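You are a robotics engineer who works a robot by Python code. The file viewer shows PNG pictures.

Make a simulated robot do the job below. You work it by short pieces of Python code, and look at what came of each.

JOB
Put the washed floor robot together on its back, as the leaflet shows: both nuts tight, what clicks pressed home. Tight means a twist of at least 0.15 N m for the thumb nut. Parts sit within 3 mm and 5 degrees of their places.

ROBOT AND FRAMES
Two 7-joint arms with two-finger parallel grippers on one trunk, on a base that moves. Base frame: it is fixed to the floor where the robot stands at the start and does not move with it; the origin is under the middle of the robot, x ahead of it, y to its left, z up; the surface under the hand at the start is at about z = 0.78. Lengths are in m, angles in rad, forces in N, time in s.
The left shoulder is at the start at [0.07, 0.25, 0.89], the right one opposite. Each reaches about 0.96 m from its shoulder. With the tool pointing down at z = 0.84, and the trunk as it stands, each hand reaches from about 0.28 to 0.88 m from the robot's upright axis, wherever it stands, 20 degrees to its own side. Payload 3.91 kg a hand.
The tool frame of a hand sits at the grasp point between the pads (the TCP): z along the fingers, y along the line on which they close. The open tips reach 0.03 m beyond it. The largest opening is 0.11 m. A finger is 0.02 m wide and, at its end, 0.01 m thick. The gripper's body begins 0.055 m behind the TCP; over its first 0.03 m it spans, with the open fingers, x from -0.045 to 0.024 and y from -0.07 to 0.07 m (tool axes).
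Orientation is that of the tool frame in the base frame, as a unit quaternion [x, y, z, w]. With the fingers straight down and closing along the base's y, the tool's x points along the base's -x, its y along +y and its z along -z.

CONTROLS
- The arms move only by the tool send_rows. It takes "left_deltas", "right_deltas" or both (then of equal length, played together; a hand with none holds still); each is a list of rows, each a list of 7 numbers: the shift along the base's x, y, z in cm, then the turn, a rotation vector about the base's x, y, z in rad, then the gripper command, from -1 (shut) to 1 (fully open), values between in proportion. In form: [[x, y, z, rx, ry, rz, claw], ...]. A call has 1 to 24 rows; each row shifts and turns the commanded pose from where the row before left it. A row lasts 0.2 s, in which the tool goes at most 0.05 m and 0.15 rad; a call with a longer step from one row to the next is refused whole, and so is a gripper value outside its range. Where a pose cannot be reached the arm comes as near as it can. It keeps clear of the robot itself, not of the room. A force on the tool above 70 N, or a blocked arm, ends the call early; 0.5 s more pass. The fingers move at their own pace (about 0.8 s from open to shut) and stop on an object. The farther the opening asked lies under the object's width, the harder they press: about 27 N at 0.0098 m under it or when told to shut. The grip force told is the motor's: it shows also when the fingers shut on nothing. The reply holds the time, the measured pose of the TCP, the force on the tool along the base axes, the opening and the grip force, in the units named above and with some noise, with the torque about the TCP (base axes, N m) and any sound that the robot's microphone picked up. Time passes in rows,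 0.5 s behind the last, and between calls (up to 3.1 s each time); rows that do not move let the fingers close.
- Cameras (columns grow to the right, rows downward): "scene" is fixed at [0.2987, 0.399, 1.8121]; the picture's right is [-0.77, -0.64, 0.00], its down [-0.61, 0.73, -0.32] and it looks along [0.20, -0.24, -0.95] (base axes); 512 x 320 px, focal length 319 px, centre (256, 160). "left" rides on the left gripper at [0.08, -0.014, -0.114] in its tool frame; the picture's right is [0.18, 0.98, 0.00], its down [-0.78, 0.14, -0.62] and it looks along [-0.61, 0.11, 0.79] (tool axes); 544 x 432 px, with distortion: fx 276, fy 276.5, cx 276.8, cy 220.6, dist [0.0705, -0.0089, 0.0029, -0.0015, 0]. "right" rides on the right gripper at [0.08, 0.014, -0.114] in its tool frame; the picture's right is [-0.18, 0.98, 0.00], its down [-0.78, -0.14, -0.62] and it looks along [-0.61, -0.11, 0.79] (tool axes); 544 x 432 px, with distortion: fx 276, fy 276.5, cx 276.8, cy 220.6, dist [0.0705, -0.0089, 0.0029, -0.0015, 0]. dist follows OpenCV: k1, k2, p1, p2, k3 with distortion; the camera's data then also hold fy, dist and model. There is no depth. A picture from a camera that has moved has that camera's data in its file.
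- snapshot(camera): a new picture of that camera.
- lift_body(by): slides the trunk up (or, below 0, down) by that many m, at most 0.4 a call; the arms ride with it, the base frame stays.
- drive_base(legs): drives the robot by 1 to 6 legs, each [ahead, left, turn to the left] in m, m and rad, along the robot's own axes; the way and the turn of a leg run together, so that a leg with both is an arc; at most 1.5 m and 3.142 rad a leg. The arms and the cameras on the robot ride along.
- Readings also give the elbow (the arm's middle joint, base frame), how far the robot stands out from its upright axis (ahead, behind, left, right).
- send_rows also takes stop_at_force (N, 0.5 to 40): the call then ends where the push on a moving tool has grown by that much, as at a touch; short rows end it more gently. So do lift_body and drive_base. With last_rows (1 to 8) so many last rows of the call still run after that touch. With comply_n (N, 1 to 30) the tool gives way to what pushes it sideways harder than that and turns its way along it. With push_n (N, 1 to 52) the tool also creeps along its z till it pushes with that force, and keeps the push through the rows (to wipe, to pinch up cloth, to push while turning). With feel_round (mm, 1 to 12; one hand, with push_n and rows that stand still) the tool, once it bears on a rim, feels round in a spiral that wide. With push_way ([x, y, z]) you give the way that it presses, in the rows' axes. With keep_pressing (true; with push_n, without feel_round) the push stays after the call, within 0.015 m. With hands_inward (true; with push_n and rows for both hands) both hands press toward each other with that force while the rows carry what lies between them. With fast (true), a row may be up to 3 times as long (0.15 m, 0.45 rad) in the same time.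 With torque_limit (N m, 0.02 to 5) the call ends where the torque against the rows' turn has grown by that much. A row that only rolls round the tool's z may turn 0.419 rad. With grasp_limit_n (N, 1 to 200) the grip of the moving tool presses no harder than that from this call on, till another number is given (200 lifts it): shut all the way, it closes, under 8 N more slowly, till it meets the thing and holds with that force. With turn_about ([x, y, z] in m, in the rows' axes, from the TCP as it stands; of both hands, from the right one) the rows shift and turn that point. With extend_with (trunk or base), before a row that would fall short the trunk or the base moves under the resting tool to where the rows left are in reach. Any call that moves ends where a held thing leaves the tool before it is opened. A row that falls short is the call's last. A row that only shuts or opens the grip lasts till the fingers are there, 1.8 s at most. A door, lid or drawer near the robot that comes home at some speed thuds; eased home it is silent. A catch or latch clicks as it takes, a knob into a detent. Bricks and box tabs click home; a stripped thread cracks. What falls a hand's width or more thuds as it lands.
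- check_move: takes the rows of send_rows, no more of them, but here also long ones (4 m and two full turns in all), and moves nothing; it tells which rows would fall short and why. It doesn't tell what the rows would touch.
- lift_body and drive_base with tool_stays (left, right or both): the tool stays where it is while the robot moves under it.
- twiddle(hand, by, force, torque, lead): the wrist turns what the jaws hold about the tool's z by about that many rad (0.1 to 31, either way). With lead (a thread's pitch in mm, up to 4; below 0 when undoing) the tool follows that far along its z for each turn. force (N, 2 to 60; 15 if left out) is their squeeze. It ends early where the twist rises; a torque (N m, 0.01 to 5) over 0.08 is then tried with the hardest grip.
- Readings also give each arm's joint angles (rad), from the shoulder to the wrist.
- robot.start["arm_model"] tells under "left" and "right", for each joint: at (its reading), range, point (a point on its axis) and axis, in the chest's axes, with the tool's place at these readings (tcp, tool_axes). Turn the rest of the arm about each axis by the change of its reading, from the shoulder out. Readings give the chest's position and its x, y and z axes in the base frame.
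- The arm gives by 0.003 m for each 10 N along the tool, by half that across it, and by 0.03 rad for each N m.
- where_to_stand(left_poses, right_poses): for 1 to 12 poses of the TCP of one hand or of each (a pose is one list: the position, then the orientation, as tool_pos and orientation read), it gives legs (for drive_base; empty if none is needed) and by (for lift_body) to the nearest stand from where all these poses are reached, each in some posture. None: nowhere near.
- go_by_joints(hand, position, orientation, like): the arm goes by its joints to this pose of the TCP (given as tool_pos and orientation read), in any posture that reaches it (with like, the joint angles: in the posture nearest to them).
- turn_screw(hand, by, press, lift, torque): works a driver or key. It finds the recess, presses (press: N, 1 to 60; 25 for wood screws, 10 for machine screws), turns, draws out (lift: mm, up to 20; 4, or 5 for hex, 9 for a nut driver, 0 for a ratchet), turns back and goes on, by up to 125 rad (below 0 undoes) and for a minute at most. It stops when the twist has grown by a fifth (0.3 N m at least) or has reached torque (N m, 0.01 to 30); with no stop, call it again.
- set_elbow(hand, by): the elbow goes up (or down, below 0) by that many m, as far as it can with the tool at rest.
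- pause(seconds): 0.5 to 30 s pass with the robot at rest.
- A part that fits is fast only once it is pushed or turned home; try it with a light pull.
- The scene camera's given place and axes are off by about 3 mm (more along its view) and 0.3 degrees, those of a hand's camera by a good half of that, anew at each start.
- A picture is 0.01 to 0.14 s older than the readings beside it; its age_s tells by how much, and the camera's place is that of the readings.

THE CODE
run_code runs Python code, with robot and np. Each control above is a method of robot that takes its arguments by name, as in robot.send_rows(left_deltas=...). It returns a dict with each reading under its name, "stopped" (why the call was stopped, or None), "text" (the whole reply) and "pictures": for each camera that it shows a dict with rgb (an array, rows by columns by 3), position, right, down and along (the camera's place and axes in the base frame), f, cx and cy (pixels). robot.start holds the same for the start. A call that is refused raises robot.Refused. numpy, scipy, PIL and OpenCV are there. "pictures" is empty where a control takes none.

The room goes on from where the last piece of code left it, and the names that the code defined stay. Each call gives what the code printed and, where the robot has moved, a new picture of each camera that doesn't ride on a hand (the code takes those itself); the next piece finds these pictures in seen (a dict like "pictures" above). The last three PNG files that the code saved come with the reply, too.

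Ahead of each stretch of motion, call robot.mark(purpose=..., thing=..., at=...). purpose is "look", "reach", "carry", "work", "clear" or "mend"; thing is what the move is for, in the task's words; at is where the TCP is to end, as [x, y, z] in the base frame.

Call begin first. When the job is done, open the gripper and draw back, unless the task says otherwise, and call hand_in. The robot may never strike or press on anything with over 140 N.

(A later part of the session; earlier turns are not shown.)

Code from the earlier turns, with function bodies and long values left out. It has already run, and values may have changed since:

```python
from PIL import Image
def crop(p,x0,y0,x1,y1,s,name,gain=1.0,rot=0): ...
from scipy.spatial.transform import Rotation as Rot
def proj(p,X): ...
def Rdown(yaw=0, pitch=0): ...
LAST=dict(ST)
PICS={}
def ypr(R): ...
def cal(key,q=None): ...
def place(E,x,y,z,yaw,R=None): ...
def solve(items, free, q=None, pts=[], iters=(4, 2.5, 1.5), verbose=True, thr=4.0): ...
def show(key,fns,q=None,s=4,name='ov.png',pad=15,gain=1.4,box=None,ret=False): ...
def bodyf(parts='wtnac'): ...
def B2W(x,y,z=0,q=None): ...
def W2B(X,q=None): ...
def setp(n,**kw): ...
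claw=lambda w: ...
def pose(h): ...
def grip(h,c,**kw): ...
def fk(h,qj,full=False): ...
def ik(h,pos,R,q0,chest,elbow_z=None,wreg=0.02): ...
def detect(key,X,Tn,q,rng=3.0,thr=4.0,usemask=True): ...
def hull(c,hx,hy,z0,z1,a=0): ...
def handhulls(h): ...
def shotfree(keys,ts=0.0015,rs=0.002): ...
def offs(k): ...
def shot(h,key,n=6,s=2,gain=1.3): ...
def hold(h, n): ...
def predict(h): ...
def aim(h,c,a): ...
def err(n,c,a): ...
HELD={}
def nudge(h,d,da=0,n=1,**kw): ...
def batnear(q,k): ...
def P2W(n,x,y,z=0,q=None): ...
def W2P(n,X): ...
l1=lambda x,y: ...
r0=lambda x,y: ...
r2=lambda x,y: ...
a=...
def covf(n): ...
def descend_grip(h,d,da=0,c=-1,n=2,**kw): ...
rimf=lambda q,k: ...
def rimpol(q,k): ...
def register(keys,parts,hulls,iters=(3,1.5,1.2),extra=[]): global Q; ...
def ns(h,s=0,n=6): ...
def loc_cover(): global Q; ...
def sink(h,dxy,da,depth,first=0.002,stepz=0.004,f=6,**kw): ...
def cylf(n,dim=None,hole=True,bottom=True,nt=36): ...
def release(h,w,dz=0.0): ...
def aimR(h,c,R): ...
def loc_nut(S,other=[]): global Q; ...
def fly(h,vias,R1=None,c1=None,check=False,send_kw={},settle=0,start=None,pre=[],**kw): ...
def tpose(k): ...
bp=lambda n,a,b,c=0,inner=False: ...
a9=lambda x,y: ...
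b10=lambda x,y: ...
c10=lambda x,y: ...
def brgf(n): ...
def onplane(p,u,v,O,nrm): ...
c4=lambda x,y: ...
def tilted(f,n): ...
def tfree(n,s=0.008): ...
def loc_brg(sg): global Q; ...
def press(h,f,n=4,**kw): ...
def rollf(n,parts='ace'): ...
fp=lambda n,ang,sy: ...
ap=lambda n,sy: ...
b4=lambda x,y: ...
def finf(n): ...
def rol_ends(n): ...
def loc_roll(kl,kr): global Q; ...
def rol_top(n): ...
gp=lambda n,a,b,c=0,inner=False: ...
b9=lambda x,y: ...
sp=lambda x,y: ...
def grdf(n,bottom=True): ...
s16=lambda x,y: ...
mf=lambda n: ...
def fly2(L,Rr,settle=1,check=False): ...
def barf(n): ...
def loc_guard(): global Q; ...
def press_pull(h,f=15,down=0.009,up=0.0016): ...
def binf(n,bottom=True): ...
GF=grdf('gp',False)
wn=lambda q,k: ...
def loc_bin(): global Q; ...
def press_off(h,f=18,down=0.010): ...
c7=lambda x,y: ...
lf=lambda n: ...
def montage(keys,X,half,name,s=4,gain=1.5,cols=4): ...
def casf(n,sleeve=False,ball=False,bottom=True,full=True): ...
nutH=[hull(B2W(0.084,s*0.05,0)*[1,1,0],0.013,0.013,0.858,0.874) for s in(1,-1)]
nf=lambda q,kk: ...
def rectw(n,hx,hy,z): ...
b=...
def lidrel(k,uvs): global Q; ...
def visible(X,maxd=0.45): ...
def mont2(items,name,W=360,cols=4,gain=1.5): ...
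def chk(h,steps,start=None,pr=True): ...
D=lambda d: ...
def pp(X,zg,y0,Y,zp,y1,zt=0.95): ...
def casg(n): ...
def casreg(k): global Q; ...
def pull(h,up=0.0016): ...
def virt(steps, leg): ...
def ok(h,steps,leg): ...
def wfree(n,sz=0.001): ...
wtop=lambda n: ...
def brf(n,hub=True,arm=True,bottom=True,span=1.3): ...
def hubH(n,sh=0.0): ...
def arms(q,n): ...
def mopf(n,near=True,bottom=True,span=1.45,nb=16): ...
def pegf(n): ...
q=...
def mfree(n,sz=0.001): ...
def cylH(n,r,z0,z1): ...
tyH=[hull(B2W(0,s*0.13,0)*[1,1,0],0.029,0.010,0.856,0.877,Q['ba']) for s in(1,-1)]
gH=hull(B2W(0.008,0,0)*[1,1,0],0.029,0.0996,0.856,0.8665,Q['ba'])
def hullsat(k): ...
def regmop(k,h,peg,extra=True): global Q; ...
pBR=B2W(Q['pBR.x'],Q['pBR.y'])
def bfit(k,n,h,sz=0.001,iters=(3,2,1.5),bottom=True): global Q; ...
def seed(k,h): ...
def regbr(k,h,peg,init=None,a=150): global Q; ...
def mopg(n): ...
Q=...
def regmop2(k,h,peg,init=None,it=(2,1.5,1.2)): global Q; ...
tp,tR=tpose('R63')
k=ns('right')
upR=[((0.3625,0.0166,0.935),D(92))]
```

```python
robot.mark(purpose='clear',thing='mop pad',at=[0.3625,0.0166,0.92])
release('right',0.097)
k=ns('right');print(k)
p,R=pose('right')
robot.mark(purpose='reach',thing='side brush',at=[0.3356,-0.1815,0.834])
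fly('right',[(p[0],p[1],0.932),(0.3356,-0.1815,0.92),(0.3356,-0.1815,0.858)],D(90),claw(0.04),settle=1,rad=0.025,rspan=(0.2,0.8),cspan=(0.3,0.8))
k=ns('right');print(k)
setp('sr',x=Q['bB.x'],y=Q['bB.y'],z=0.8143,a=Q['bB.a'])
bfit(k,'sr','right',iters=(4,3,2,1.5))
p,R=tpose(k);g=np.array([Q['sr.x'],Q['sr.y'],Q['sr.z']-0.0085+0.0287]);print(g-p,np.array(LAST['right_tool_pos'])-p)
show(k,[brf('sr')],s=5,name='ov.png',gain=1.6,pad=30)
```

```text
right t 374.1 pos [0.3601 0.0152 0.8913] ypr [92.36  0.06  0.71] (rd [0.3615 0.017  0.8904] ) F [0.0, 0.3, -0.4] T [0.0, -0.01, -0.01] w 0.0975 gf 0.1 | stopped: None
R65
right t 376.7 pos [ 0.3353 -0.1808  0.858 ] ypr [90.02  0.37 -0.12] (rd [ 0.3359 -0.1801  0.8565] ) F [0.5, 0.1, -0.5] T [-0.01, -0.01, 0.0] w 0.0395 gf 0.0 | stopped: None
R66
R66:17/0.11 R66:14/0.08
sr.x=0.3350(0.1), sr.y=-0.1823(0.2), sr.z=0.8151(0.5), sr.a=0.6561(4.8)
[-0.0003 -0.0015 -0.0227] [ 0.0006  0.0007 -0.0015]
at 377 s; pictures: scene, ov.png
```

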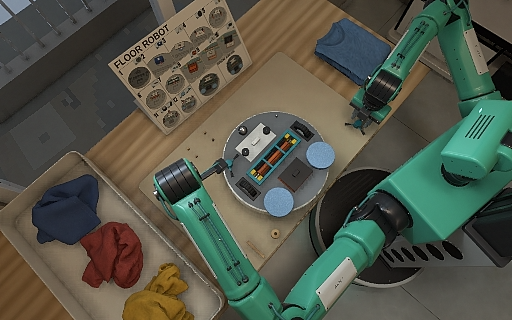

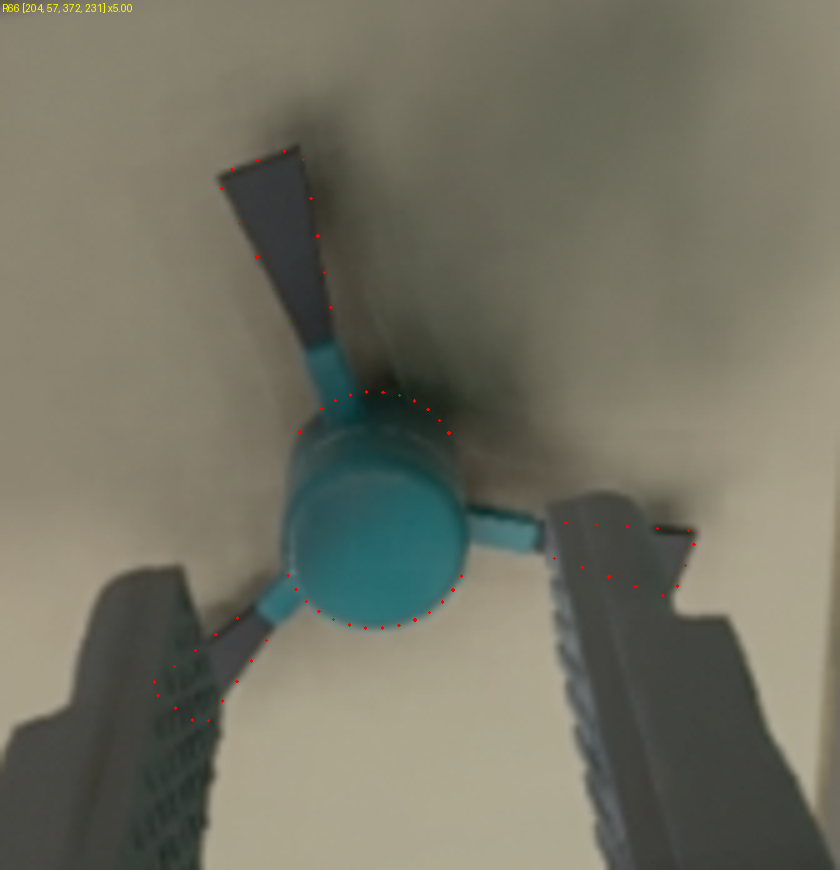

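```python
r=descend_grip('right',g-p,n=2)
k=ns('right');print(k)
bfit(k,'sr','right',iters=(4,3,2,1.5))
hold('right','sr');print(HELD['right'])
show(k,[brf('sr')],s=4,name='ov2.png',gain=1.6,pad=30)
```

```text
right t 378.0 pos [ 0.3376 -0.1814  0.8335] ypr [90.12  0.1  -0.57] (rd [ 0.3379 -0.1818  0.834 ] ) F [0.2, -0.1, -0.9] T [-0.01, -0.03, 0.01] w 0.0224 gf 26.9 | stopped: None
R67
R67:9/0.01 R67:12/0.02
sr.x=0.3375(0.3), sr.y=-0.1818(0.2), sr.z=0.8147(0.4), sr.a=0.6627(8.2)
('sr', array([0.0004, 0.0003, 0.0188]), np.float64(-0.9101246040428156))
at 378 s; pictures: scene, ov2.png
```

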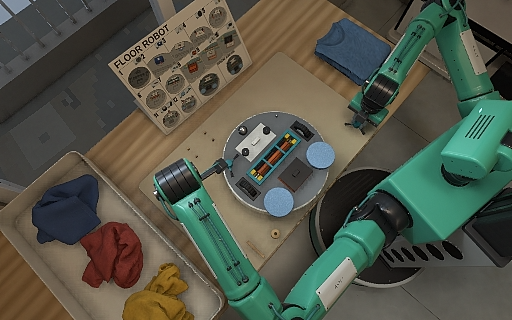

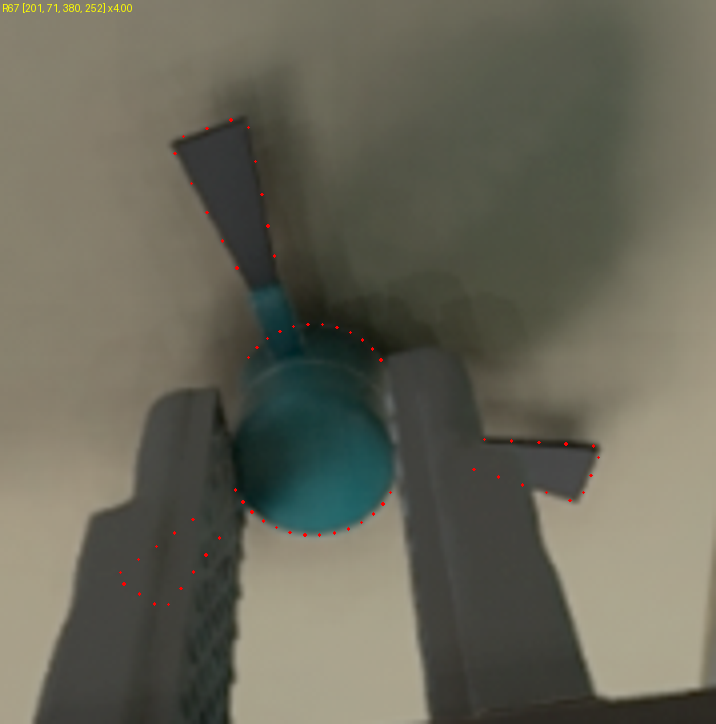

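```python
p,R=pose('right');Rt=Rot.from_euler('z',np.radians(30)+Q['ba']-Q['sr.a'])*R
T=aimR('right',B2W(Q['pBR.x'],Q['pBR.y'],0.0215+0.0145),Rt)
robot.mark(purpose='carry',thing='side brush',at=(T-[0,0,0.0145]).tolist())
fly('right',[(p[0],p[1],0.938),(T[0],T[1],0.938),T],Rt,None,settle=2,rad=0.028,rspan=(0.15,0.85))
k=ns('right');print(k)
regbr(k,'right','pBR',a=30)
```

```text
right t 381.2 pos [ 0.5554 -0.0042  0.9108] ypr [79.56  0.24 -0.13] (rd [ 0.5558 -0.0044  0.9124] ) F [-0.2, 0.0, 0.7] T [-0.03, -0.02, -0.03] w 0.0224 gf 27.1 | stopped: None
R68
R68:11/0.18 R68:19/0.08 R68:3/0.06

R68 fit off mm [ 0.1 -0.  -0.2] rot mrad [-0.3  0.3 -0.4] rd-cam [ 0.4 -0.2  1.6] [ 1.4 -1.1  0.9]
by grasp [-0.16  0.13 15.45] [79.54  0.26 -0.11]
R68:13/0.15 R68:13/0.08
sr.x=0.5549(0.2), sr.y=-0.0047(0.2), sr.z=0.8915(0.4), sr.a=0.4845(7.0)
ERR mm [-0.44  0.09 15.16] deg 0.08
at 381 s; pictures: scene, ov.png
```

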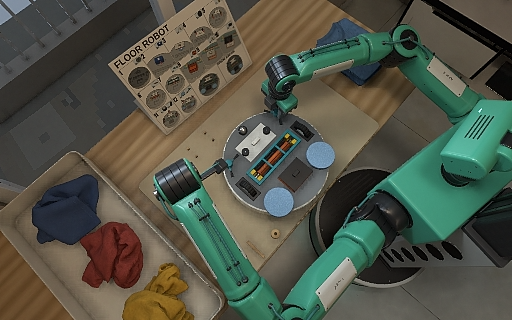

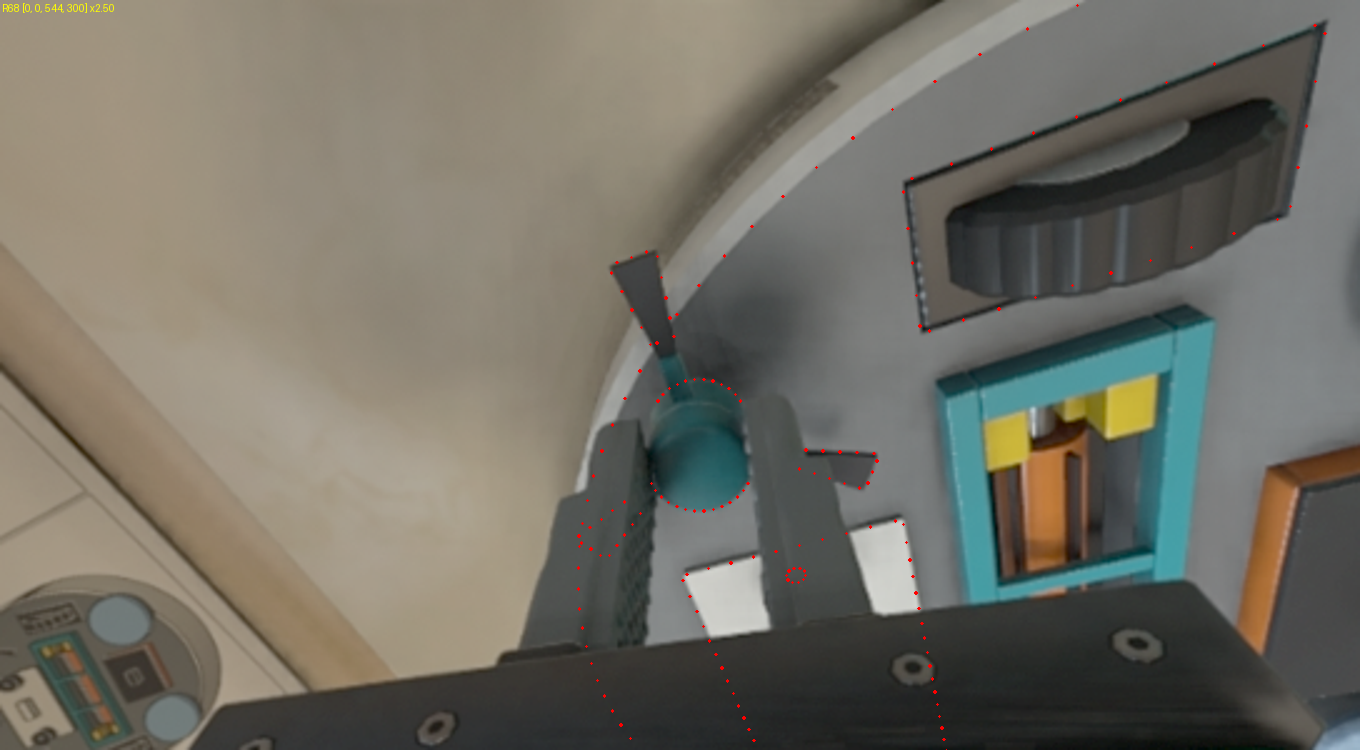

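```python
r=sink('right',(0.0003,-0.0001),0,0.0175,first=0.0028,stepz=0.003,f=7)
k=ns('right');regbr(k,'right','pBR',a=30)
```

```text
right t 383.4 pos [ 0.5558 -0.0049  0.8977] ypr [79.51  0.12 -0.04] (rd [ 0.5566 -0.005   0.897 ] ) F [-2.9, 0.1, -0.1] T [0.02, 0.04, 0.03] w 0.0224 gf 26.9 | stopped: stopped in row 7 (right hand): the force on the tool changed by as much as was asked; the commanded pose now lies on the row's line, as far along as the tool got
   >> heard: snap / stopped in row 7 (right hand): the force on the tool changed by as much as was asked; the commanded pose now lies on the row's line, as far along as the tool got
R69:11/0.08 R69:16/0.07 R69:0/0.00

R69 fit off mm [-0.3  0.6 -0.9] rot mrad [-0.1  0.1 -0.3] rd-cam [ 0.8 -0.1 -0.7] [ 0.6 -1.   1.8]
by grasp [-0.21  0.08  1.69] [79.49  0.12 -0.04]
R69:9/0.06 R69:13/0.07
sr.x=0.5549(0.3), sr.y=-0.0047(0.2), sr.z=0.8777(0.4), sr.a=0.4804(7.7)
ERR mm [-0.36  0.12  1.32] deg -0.16
at 383 s; pictures: scene, ov.png
```

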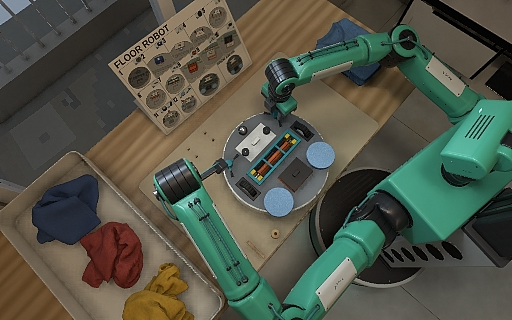

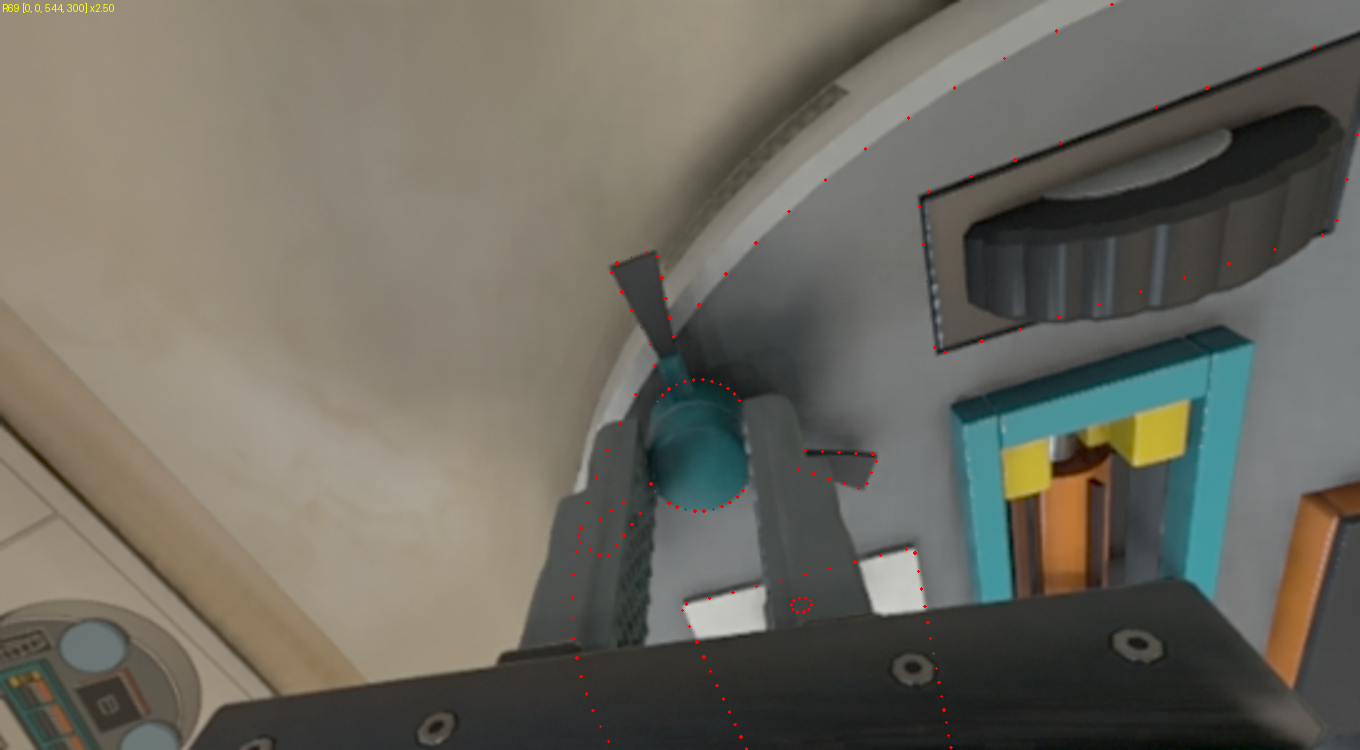

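```python
robot.mark(purpose='work',thing='side brush',at=[0.5558,-0.0049,0.898])
r=pull('right',0.0014)
import linecache,re
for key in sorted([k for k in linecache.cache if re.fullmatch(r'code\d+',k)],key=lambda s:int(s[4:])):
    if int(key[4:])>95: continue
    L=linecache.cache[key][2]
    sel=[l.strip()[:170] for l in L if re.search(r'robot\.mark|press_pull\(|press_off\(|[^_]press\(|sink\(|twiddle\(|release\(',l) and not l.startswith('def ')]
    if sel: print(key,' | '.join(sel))
```

```text
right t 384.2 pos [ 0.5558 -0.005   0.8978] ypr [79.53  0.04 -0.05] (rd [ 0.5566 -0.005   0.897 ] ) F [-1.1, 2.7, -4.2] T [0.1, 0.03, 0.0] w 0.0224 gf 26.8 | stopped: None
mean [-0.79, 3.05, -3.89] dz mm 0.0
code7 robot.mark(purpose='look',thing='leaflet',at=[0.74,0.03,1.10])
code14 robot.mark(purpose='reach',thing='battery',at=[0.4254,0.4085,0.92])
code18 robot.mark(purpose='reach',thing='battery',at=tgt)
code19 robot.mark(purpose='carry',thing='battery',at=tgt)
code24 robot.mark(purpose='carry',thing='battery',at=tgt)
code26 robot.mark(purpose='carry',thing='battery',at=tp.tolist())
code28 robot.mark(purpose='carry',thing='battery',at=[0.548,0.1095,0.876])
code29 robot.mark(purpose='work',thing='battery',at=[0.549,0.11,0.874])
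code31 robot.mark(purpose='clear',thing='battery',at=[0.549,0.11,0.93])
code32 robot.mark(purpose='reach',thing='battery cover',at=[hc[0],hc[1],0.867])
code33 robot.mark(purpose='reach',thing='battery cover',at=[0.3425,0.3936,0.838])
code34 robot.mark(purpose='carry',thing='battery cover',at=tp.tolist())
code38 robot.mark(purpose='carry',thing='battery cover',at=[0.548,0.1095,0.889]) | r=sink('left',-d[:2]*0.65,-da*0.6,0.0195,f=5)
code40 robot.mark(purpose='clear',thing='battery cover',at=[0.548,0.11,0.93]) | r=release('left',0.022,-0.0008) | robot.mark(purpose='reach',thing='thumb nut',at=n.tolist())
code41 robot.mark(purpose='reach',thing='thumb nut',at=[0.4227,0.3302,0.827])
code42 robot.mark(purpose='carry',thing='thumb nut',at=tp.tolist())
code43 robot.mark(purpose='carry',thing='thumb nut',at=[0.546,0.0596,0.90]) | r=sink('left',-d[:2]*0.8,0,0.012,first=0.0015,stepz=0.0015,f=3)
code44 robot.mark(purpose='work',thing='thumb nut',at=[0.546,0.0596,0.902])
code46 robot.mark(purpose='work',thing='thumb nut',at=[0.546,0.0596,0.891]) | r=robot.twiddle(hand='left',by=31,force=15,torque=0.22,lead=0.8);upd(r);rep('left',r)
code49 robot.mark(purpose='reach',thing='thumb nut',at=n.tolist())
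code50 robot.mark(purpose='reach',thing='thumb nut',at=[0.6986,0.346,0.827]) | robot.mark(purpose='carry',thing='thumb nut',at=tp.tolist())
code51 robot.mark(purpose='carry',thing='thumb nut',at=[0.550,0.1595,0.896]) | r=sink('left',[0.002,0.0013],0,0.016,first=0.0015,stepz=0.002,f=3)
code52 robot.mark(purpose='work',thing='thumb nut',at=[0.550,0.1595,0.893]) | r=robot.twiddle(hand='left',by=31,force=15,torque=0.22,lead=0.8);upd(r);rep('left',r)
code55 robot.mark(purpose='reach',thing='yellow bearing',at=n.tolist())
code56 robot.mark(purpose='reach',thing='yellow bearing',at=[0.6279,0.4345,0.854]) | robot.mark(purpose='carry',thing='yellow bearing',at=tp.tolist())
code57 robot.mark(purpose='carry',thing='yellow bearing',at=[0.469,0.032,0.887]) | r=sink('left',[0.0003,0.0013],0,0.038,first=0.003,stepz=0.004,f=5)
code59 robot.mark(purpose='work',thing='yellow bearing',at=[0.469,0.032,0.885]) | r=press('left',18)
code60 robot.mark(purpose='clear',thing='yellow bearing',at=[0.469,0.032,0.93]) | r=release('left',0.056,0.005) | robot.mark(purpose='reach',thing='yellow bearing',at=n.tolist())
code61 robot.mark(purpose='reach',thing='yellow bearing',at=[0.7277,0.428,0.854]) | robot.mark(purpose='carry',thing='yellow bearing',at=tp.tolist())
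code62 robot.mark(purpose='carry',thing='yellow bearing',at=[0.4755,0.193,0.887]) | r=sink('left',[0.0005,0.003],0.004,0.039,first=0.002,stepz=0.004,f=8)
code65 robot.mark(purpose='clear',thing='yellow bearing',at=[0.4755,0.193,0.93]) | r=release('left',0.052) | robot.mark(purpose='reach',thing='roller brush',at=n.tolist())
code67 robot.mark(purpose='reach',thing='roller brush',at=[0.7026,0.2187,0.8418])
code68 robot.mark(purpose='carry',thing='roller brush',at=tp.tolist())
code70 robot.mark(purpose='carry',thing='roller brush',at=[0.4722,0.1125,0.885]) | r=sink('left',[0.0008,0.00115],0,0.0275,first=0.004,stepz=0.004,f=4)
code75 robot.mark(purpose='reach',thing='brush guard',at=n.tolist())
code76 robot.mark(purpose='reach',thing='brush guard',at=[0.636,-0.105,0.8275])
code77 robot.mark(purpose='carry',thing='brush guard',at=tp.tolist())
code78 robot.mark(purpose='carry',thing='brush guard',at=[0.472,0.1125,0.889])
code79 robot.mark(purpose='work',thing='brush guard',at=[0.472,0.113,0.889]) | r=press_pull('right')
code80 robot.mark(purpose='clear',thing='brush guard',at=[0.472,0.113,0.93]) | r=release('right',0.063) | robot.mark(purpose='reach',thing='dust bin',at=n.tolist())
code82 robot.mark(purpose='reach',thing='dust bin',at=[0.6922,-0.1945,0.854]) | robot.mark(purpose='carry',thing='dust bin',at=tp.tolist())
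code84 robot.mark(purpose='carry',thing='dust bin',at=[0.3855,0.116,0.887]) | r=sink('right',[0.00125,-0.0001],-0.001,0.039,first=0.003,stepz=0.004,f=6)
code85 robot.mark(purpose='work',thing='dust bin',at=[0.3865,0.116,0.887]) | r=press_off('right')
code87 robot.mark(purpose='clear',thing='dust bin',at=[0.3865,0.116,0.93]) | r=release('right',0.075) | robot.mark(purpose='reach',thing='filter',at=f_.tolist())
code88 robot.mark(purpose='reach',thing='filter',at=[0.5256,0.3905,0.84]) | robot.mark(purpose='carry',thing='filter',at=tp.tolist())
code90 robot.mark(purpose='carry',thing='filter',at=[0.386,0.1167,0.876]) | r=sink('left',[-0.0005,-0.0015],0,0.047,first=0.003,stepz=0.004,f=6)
at 384 s; pictures: scene
```

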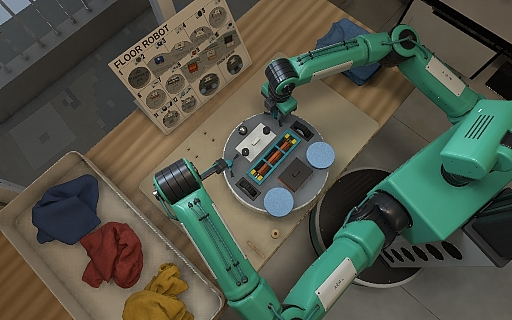

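```python
robot.mark(purpose='clear',thing='side brush',at=[0.47,-0.14,1.04])
release('right',0.034)
k=ns('right');print(k)
p,R=pose('right')
fly('right',[(p[0],p[1],0.955),(0.47,-0.14,1.04)],Rdown(np.radians(80),0.6),1.0,settle=1,rad=0.03,rspan=(0.3,0.95),cspan=(0.3,0.9))
k=ns('right');ks=ns('scene');print(k,ks)
crop(PICS[k],60,0,500,260,3.2,'fin.png',gain=1.5)
crop(PICS[ks],205,95,350,230,8,'top.png',gain=1.3)
```

```text
right t 385.6 pos [ 0.5563 -0.0051  0.8976] ypr [79.48  0.05 -0.07] (rd [ 0.5571 -0.0051  0.8968] ) F [0.2, 0.6, -0.8] T [-0.02, 0.04, -0.02] w 0.0341 gf 0.0 | stopped: None
R70
right t 387.9 pos [ 0.4709 -0.14    1.0427] ypr [ 80.03 -34.32  -0.17] (rd [ 0.4704 -0.1395  1.0412] ) F [-0.2, -0.1, 0.5] T [-0.01, 0.03, -0.02] w 0.1095 gf 0.0 | stopped: None
R71 S22
at 388 s; pictures: scene, fin.png, top.png
```

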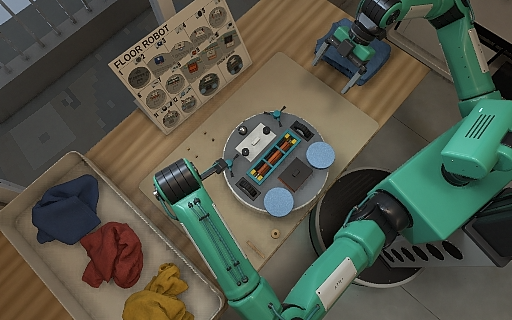

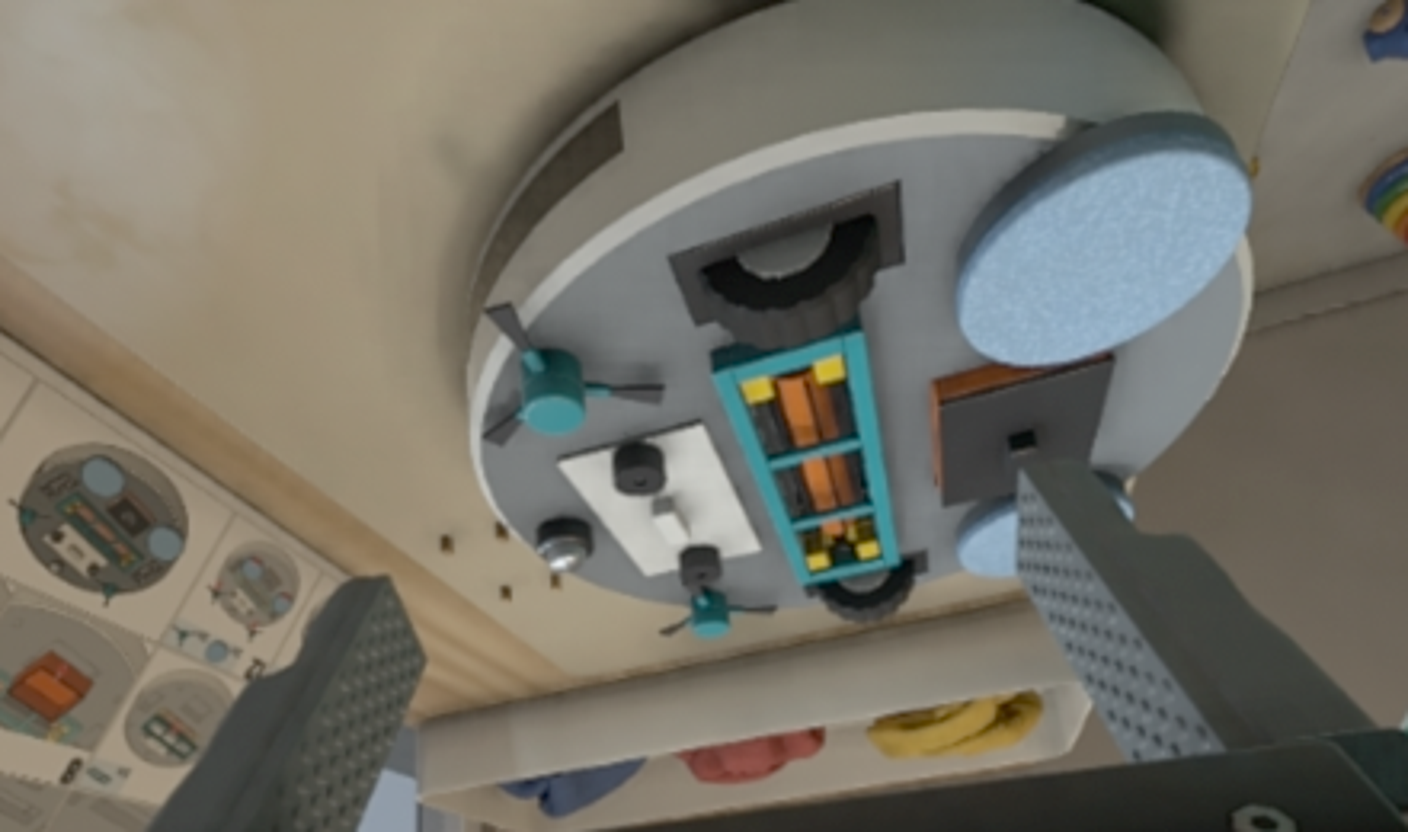

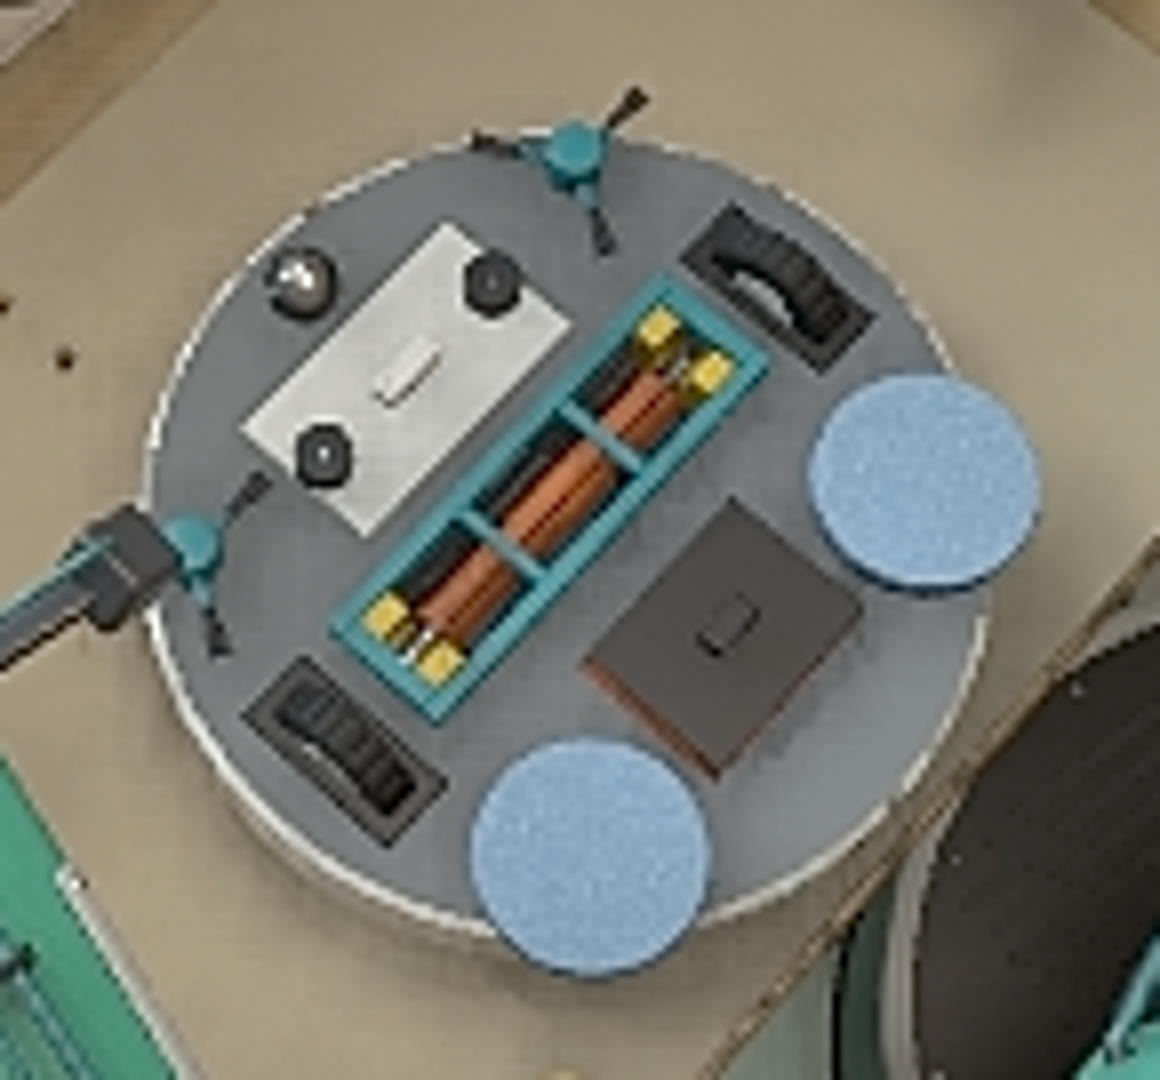

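```python
k='R71';ks='S22';hh=handhulls('right');seed(k,'right')
for n,pg in(('fML','pML'),('fMR','pMR')):
    c=B2W(Q[pg+'.x'],Q[pg+'.y'],0.0155);setp(n,x=c[0],y=c[1],z=c[2],a=0)
for n,pg in(('fBL','pBL'),('fBR','pBR')):
    c=B2W(Q[pg+'.x'],Q[pg+'.y'],0.0215);setp(n,x=c[0],y=c[1],z=c[2],a=np.radians(30)+Q['ba'])
c=B2W(0.142,0,0.011);setp('fC',x=c[0],y=c[1],z=c[2],a=0)
M=[cylH(n,0.046,Q[n+'.z']-0.015,Q[n+'.z']) for n in('fML','fMR')]
Q=solve([(k,covf('c3'),hh+nutH),(k,bodyf('w'),hh+tyH+[gH]),(k,lf('lp'),hh+M)],shotfree([k]),iters=(3,2,1.5));offs(k)
fs=[mf('fML'),mf('fMR'),brf('fBL'),brf('fBR'),casf('fC'),lf('lp'),covf('c3'),bodyf('w'),GF]
show(k,fs,s=4.5,name='fin.png',box=(195,20,465,210),gain=1.5)
q=solve([(ks,mf('fML'),[]),(ks,mf('fMR'),[]),(ks,lf('lp'),[]),(ks,covf('c3'),nutH)],{**mfree('fML',0.0005),**mfree('fMR',0.0005),**shotfree([ks],ts=0.0005,rs=0.001)},iters=(2,1.5,1.2))
for n in('fML','fMR'): print(n,W2B([q[n+'.x'],q[n+'.y'],q[n+'.z']]).round(4))
# roller ends against the bearings
a=PICS['S1']['rgb'];b=PICS[ks]['rgb']
Image.fromarray(np.concatenate([a,b],0).astype(np.uint8)).resize((1126,1408),Image.BICUBIC).save('cmp.png')
mont2([('L87',B2W(0.008,0.075,-0.005),70),('R69',B2W(0.008,-0.075,-0.005),70),('R56',B2W(0.008,-0.075,-0.005),70)],'rol.png',W=480,cols=3)
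```

```text
R71:43/0.00 R71:27/0.13 R71:31/0.12

R71 fit off mm [-0.4  1.6 -1. ] rot mrad [-1.6  0.4  0.2] rd-cam [-0.5  0.5 -1.5] [0.7 0.2 0.1]
Traceback (most recent call last):
  File "code171", line 11, in <module>
    q=solve([(ks,mf('fML'),[]),(ks,mf('fMR'),[]),(ks,lf('lp'),[]),(ks,covf('c3'),nutH)],{**mfree('fML',0.0005),**mfree('fMR',0.0005),**shotfree([ks],ts=0.0005,rs=0.001)},iters=(2,1.5,1.2))
KeyError: 'S22.t0'
at 388 s; pictures: fin.png
```

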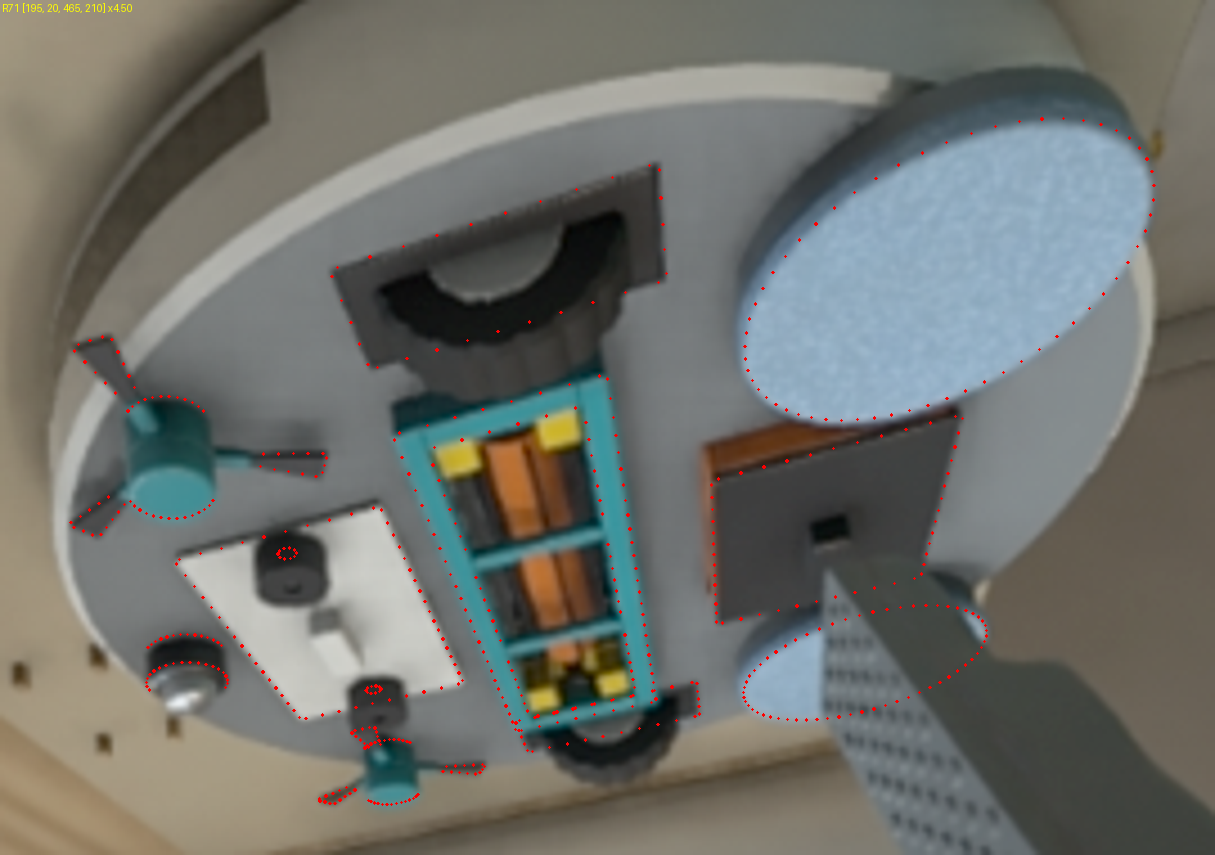

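```python
a=PICS['S1']['rgb'];b=PICS['S22']['rgb']
Image.fromarray(np.concatenate([a,b],0).astype(np.uint8)).resize((1126,1408),Image.BICUBIC).save('cmp.png')
def rolE(q,k):
    E=[]
    for s in(1,-1):
        th=np.linspace(0.3,np.pi-0.3,9);X=np.c_[0.008+0.012*np.cos(th),np.full(9,s*0.069),(Q['rh.z']-Q['bz'])+0.012*np.sin(th)];T=np.c_[-np.sin(th),0*th,np.cos(th)];E.append((X,T))
    return place(E,q['bx'],q['by'],q['bz'],q['ba'])
ims=[]
for k,s in(('L86',1),('R68',-1),('R56',-1),('L71',1)):
    u,v=proj(cal(k),B2W(0.008,s*0.07,-0.005))[0];u=int(u);v=int(v)
    show(k,[rolE],s=6,name='t.png',box=(u-45,max(v-45,0),u+45,max(v-45,0)+90),gain=1.5);ims.append(Image.open('t.png').copy())
M_=Image.new('RGB',(1080,1080))
for i,im in enumerate(ims): M_.paste(im,((i%2)*540,(i//2)*540))
M_.save('rol.png');import os;os.remove('t.png')
```

```text
at 388 s; pictures: cmp.png, rol.png
```

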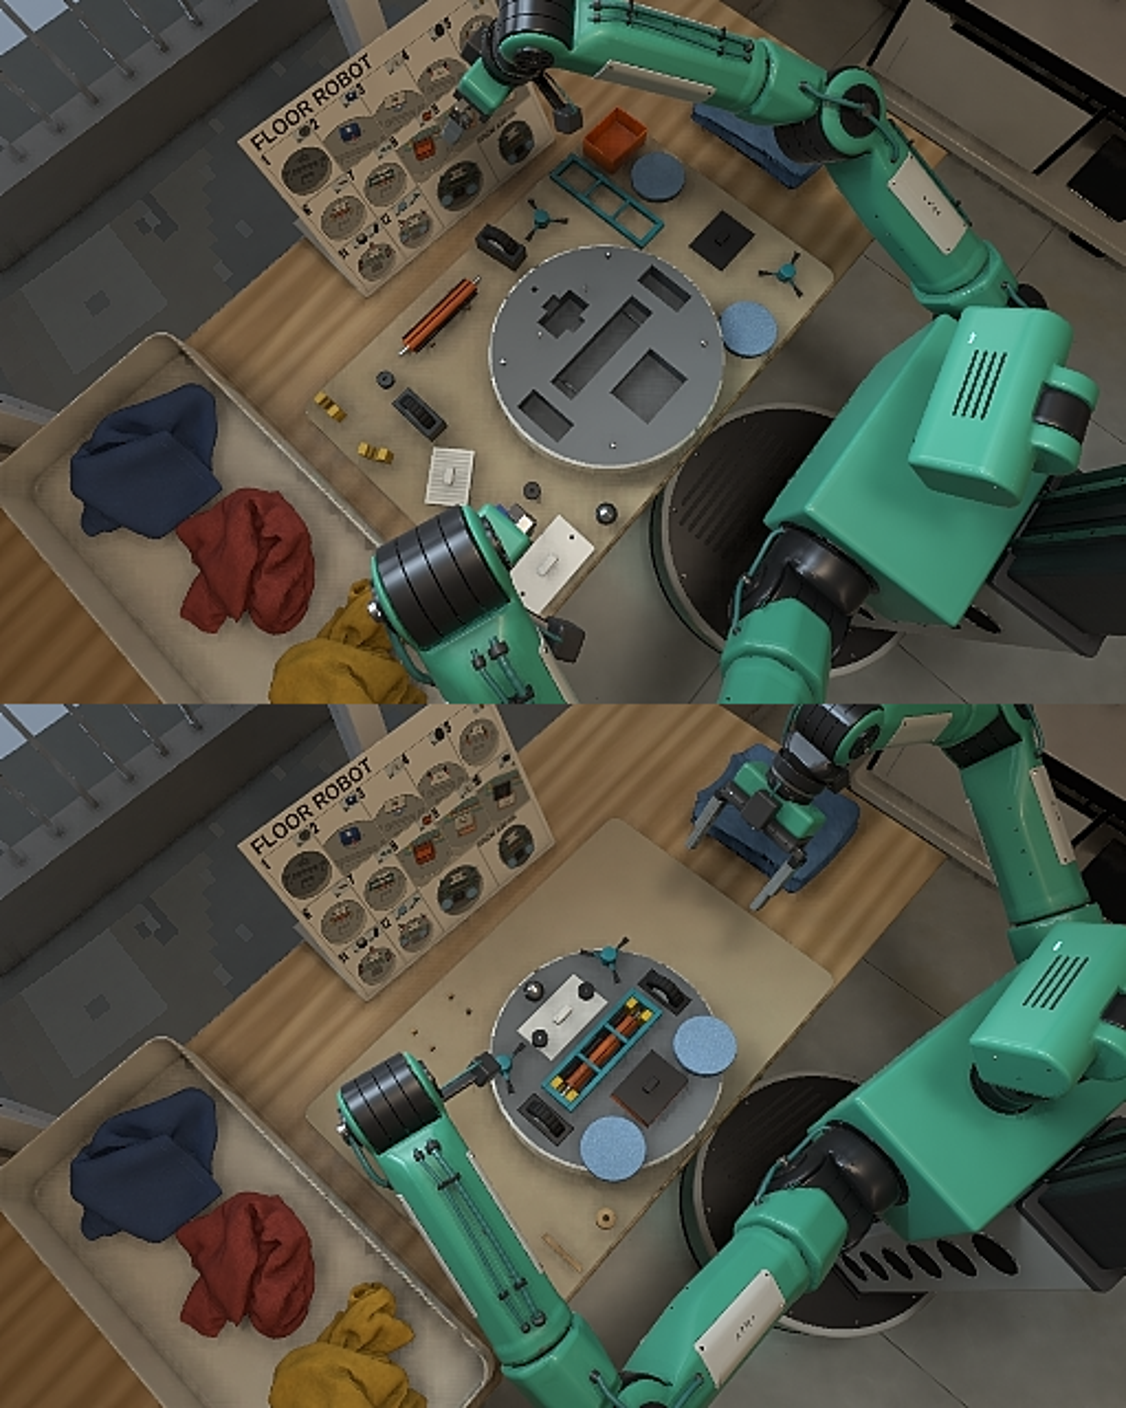

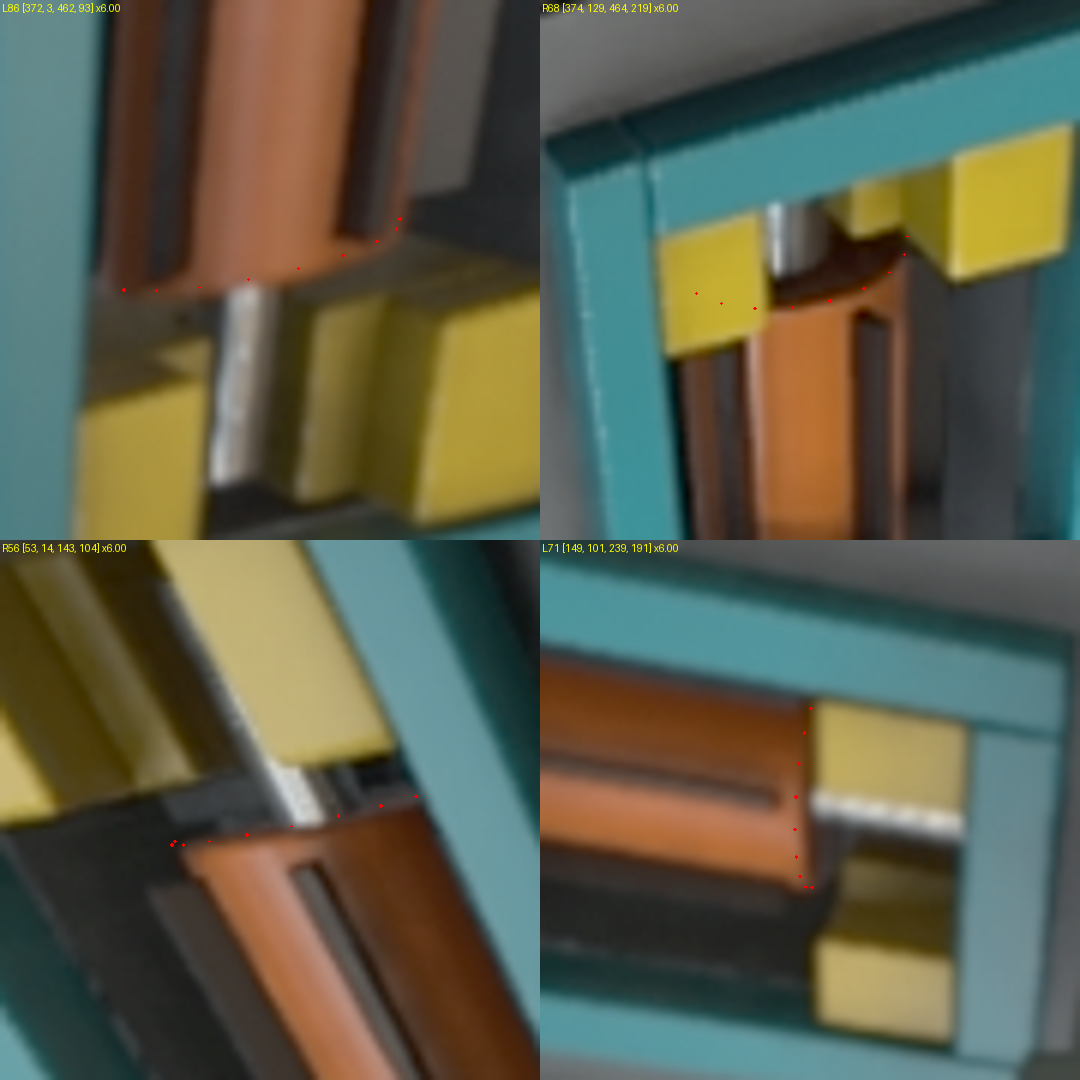

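Request:
hand_in()

```text
Handed in.
```

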